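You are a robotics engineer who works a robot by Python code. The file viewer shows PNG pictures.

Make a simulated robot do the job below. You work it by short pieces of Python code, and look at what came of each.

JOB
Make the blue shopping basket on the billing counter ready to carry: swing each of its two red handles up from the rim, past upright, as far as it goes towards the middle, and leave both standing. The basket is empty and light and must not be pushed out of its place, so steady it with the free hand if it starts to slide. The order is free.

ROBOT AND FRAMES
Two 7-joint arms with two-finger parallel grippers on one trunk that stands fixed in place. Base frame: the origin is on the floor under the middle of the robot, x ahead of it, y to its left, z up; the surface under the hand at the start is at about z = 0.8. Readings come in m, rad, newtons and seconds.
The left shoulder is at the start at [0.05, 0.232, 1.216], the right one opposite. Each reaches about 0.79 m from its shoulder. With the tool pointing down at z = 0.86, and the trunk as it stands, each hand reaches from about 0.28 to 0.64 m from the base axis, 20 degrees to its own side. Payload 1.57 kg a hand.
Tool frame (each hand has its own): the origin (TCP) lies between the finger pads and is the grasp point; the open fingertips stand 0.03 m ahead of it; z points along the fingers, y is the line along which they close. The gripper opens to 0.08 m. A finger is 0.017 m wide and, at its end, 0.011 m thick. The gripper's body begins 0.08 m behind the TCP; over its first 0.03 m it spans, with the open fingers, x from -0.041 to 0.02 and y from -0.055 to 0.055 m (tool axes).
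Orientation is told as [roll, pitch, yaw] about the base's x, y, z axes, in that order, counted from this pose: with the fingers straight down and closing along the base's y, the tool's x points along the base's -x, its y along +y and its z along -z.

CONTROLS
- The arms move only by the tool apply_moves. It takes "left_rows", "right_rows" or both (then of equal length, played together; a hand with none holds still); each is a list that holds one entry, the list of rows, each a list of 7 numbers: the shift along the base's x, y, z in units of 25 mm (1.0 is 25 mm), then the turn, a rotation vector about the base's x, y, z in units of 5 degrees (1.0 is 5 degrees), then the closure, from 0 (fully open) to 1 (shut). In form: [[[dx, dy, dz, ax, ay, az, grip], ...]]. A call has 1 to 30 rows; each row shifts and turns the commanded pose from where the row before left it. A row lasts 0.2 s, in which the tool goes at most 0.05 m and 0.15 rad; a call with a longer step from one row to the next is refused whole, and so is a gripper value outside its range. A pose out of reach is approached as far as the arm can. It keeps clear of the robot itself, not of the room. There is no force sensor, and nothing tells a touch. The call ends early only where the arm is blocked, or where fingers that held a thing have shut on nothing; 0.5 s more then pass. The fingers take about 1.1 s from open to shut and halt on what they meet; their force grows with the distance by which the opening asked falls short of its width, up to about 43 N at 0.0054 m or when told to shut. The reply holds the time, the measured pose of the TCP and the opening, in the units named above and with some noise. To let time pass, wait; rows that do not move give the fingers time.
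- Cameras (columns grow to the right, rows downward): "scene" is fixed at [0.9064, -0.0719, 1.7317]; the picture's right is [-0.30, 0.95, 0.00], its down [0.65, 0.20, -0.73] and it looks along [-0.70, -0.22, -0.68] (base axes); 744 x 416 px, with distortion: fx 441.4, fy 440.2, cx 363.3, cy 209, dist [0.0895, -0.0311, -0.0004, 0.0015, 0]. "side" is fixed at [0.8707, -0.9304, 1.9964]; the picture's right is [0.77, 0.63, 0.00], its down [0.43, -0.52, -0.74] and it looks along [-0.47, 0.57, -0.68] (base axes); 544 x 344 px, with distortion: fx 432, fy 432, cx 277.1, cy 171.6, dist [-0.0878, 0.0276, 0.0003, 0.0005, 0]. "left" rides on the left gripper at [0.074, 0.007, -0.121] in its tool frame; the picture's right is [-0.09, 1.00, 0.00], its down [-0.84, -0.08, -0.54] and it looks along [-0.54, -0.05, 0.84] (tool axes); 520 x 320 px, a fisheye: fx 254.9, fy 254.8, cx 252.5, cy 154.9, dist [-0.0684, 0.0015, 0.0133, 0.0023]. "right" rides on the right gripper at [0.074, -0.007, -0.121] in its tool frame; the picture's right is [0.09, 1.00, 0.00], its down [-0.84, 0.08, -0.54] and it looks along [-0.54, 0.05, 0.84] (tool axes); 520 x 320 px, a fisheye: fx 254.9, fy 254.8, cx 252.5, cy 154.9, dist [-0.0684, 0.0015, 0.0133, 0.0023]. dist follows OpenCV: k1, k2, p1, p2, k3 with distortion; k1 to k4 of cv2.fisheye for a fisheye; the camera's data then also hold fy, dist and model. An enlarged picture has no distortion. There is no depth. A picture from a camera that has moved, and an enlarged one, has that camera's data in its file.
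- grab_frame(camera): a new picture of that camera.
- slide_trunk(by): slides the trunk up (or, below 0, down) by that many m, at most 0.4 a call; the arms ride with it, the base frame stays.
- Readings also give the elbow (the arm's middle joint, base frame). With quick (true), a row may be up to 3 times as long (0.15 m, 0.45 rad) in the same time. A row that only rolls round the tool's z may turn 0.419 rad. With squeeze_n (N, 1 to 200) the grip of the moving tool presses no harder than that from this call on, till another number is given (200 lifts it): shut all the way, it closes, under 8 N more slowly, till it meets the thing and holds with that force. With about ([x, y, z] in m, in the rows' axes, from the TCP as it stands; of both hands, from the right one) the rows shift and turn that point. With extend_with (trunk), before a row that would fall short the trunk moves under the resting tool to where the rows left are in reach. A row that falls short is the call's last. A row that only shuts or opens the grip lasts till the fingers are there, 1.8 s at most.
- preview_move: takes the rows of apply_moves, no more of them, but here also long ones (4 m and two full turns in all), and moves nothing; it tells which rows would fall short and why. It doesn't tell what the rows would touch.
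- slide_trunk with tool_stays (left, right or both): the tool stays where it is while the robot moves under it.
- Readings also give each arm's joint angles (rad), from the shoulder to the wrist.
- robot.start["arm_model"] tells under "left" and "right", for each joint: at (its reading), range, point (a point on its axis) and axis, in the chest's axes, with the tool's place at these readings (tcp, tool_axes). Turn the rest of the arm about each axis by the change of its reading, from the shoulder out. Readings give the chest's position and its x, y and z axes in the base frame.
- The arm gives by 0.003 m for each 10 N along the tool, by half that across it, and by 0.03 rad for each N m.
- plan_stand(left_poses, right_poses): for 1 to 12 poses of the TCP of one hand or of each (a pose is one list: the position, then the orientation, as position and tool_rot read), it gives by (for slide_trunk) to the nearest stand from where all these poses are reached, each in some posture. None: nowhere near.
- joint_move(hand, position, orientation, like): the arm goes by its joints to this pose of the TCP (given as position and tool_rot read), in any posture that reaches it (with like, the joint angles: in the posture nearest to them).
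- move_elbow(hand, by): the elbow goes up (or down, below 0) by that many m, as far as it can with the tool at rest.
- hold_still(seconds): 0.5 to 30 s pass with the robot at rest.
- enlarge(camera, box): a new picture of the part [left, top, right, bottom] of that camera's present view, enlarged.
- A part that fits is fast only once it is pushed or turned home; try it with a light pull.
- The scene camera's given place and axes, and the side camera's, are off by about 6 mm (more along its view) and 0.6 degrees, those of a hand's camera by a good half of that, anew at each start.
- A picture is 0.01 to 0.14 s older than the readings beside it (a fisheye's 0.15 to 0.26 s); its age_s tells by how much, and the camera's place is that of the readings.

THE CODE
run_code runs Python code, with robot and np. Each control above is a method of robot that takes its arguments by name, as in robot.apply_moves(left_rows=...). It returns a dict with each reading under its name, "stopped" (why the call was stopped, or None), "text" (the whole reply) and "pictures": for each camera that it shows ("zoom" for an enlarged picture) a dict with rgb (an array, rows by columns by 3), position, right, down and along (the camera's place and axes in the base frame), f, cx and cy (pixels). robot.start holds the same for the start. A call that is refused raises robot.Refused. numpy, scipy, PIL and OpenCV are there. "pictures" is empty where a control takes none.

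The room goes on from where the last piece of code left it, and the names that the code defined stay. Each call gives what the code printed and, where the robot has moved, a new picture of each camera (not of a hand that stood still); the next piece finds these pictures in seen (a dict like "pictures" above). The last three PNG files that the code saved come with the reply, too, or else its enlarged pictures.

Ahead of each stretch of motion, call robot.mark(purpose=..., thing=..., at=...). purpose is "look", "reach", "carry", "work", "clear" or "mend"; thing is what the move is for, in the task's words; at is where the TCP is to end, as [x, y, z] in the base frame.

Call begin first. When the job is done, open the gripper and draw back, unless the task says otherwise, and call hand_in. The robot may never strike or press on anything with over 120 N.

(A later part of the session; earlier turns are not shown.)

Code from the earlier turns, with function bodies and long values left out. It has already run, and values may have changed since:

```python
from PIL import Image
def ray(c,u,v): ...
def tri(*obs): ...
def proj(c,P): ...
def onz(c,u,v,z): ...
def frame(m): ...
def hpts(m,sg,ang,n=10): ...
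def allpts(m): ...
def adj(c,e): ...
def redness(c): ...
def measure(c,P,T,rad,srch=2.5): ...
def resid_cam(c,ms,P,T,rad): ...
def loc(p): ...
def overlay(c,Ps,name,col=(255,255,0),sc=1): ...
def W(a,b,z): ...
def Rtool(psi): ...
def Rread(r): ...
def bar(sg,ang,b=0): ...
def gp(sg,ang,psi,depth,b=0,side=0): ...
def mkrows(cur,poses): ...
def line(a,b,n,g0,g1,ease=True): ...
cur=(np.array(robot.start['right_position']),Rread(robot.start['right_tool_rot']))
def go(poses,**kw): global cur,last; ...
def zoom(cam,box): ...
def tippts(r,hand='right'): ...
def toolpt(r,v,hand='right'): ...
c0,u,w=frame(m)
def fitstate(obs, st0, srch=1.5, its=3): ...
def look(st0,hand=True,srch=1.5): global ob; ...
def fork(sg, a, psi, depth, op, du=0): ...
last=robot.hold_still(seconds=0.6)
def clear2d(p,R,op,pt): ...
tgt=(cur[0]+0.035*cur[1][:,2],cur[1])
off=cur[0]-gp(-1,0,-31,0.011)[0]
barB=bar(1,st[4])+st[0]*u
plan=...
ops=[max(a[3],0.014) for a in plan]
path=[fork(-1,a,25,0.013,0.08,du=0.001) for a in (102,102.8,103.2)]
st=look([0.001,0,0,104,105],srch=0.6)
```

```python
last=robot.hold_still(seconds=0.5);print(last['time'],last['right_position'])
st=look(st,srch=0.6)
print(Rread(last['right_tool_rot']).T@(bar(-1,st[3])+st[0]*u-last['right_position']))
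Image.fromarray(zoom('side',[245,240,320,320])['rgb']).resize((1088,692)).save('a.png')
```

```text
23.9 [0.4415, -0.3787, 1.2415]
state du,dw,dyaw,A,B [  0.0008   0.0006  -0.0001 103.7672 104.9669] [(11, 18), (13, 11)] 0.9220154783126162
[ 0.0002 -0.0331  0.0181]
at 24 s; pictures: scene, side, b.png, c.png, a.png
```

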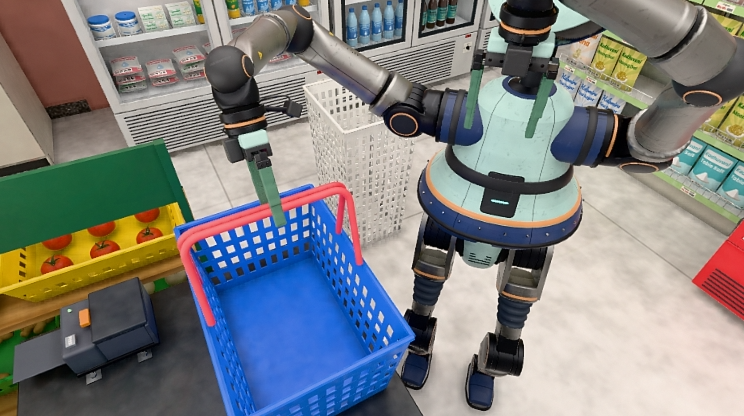

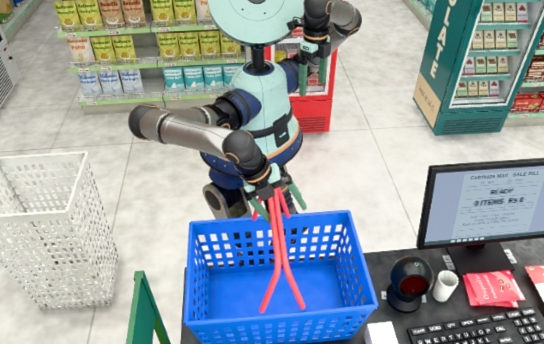

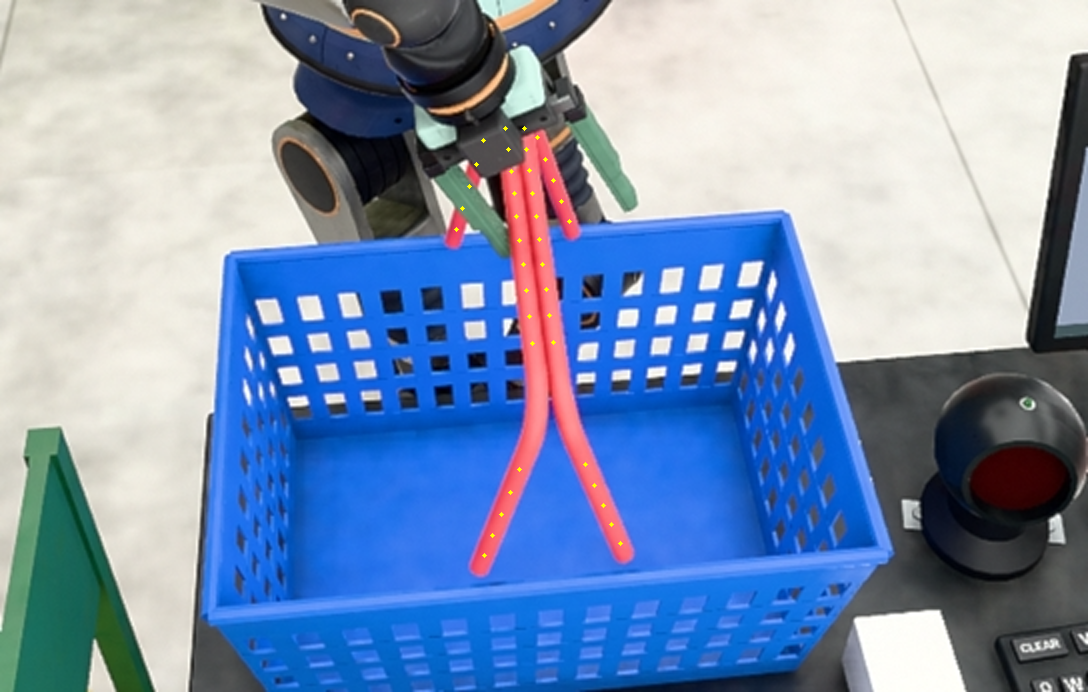

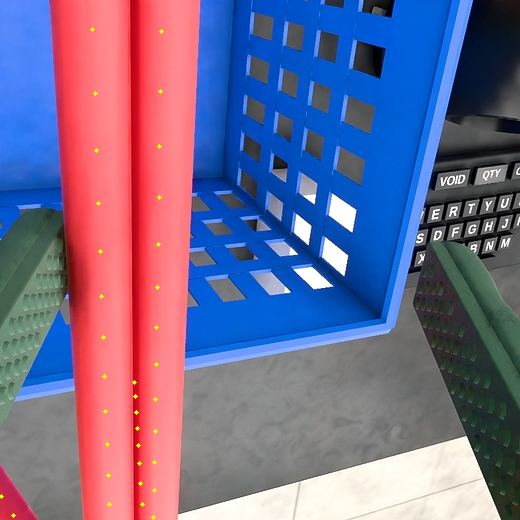

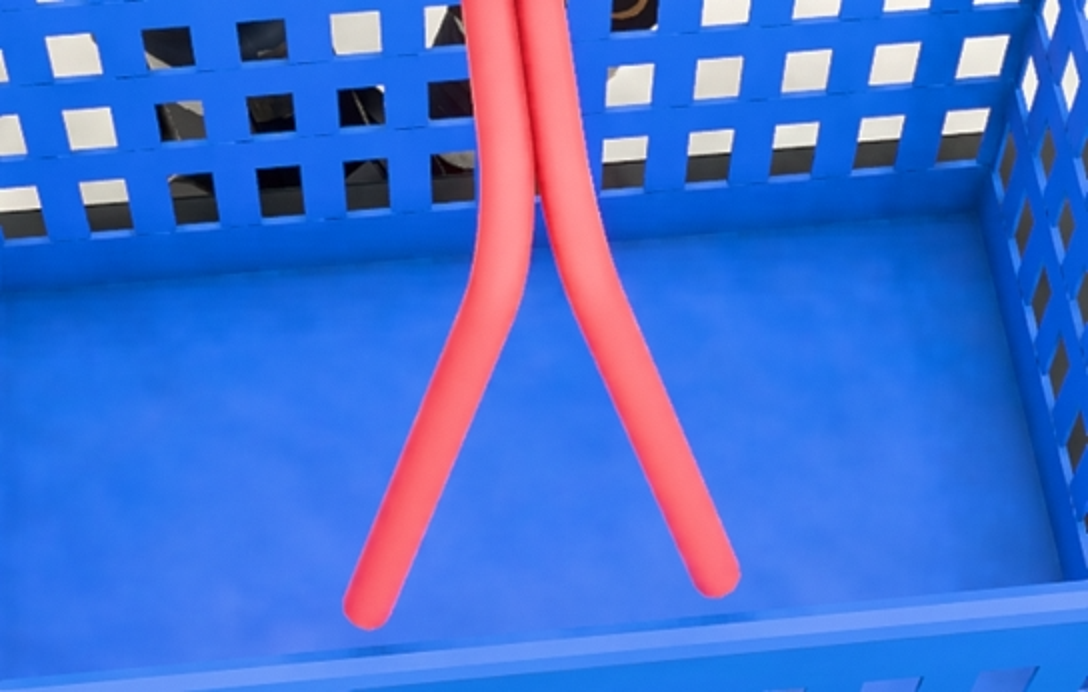

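```python
p0,Rr=cur
path=[(p0-a*Rr[:,2]-b*Rr[:,1],Rr,0.0) for a,b in((0.004,0.004),(0.016,0.008),(0.038,0.010),(0.066,0.011),(0.092,0.012),(0.11,0.012),(0.118,0.012))]
robot.mark(purpose='clear',thing='red handles of the basket',at=list(map(float,path[-1][0])))
go(path)
st=look(st,srch=0.6,hand=False)
```

```text
time: 25.6
left_position: [0.2807, -0.0459, 1.3722]
left_tool_rot: [-0.002, -0.001, 0.001]
left_opening: 0.08
left_joint angles: [2.471, -0.038, -1.391, 1.101, -0.75, 2.011, -1.721]
left_elbow: [0.2321, 0.2012, 1.4494]
right_position: [0.3986, -0.4204, 1.3433]
right_tool_rot: [0.441, 0.001, -0.783]
right_opening: 0.08
right_joint angles: [-0.073, 2.239, 0.394, 1.234, -0.656, 1.695, -2.306]
right_elbow: [0.083, -0.4594, 1.4033]
right joints allow a turn about the tool's z of: [5.585, -0.698]
trunk travel left (down, up): [-0.384, 0.058]
chest position: [0.0009, -0.0006, 1.2155]
chest axes: [[1.0, 0.0, 0.0], [0.0, 1.0, 0.0], [0.0, 0.0, 1.0]]
stopped None err [0.0009 0.0019 0.0006] [ 0.004  -0.0026  0.0008]
state du,dw,dyaw,A,B [  0.0009   0.0006  -0.0003 103.7369 104.9828] [(11, 18), (17, 11)] 0.9175807088135614
at 26 s; pictures: scene, right, side, a.png, b.png
```

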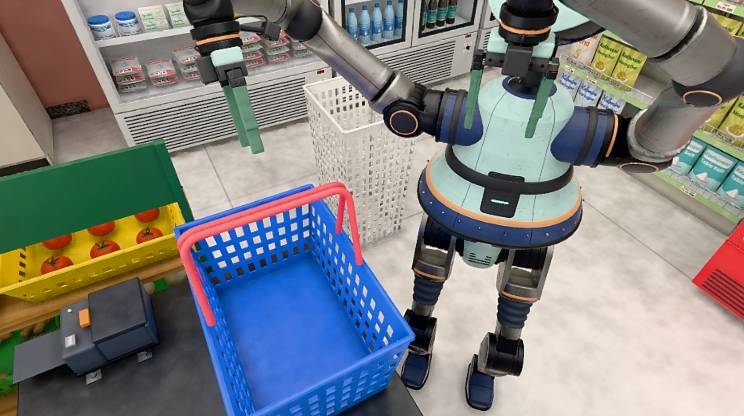

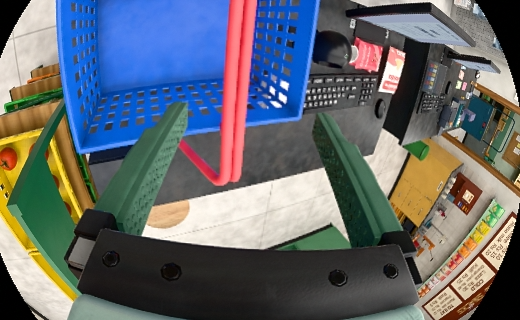

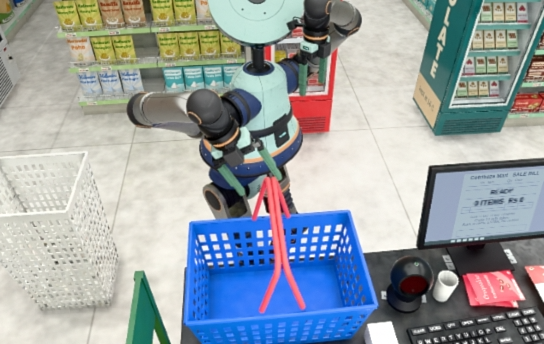

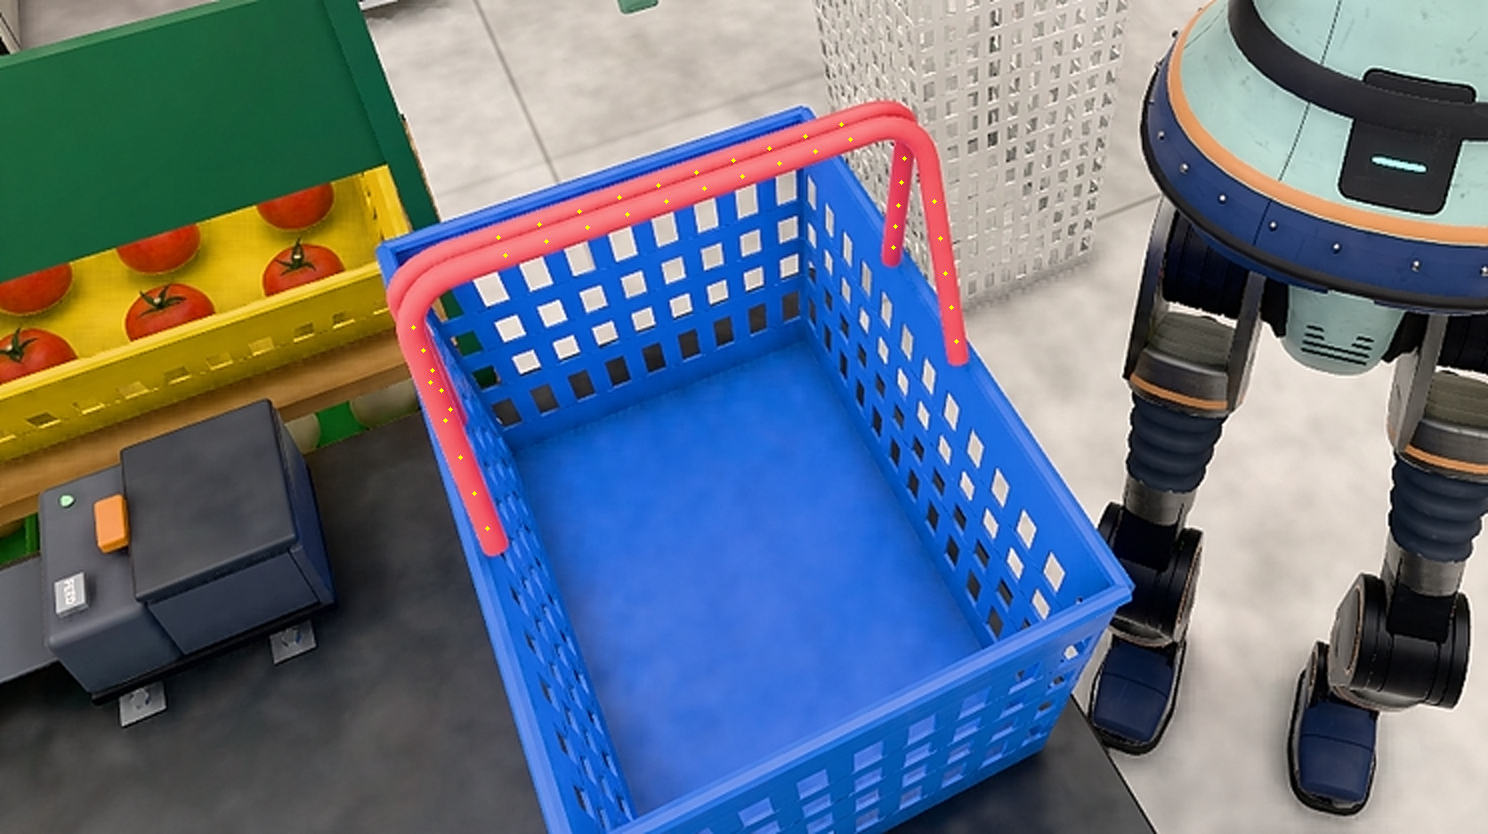

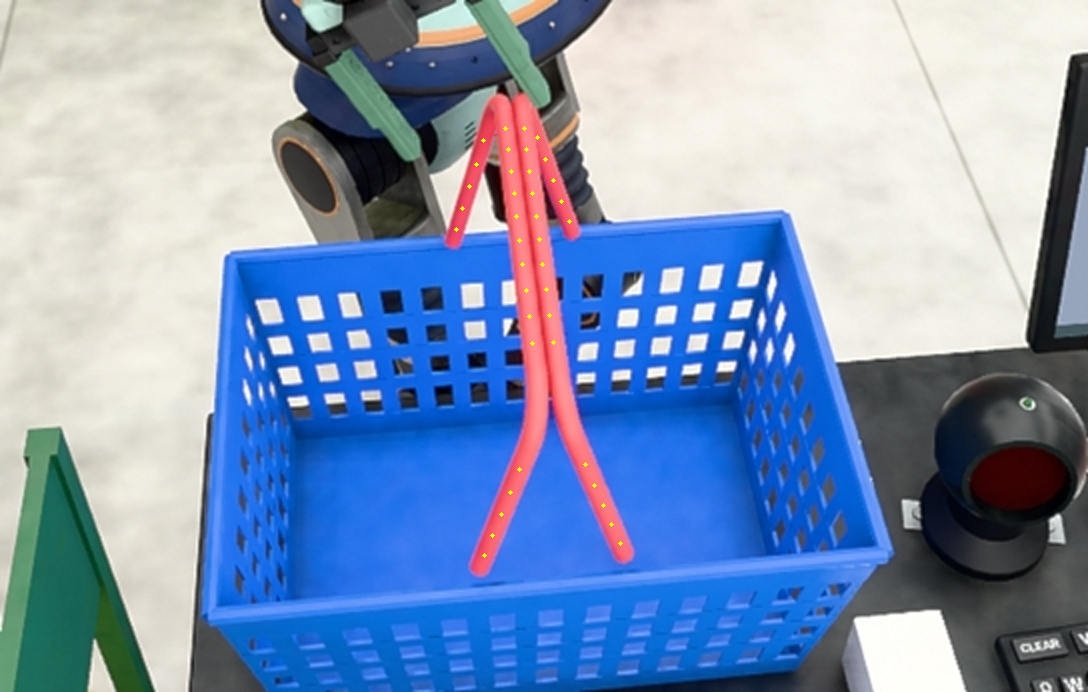

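Request:
hand_in()

```text
Handed in.
```

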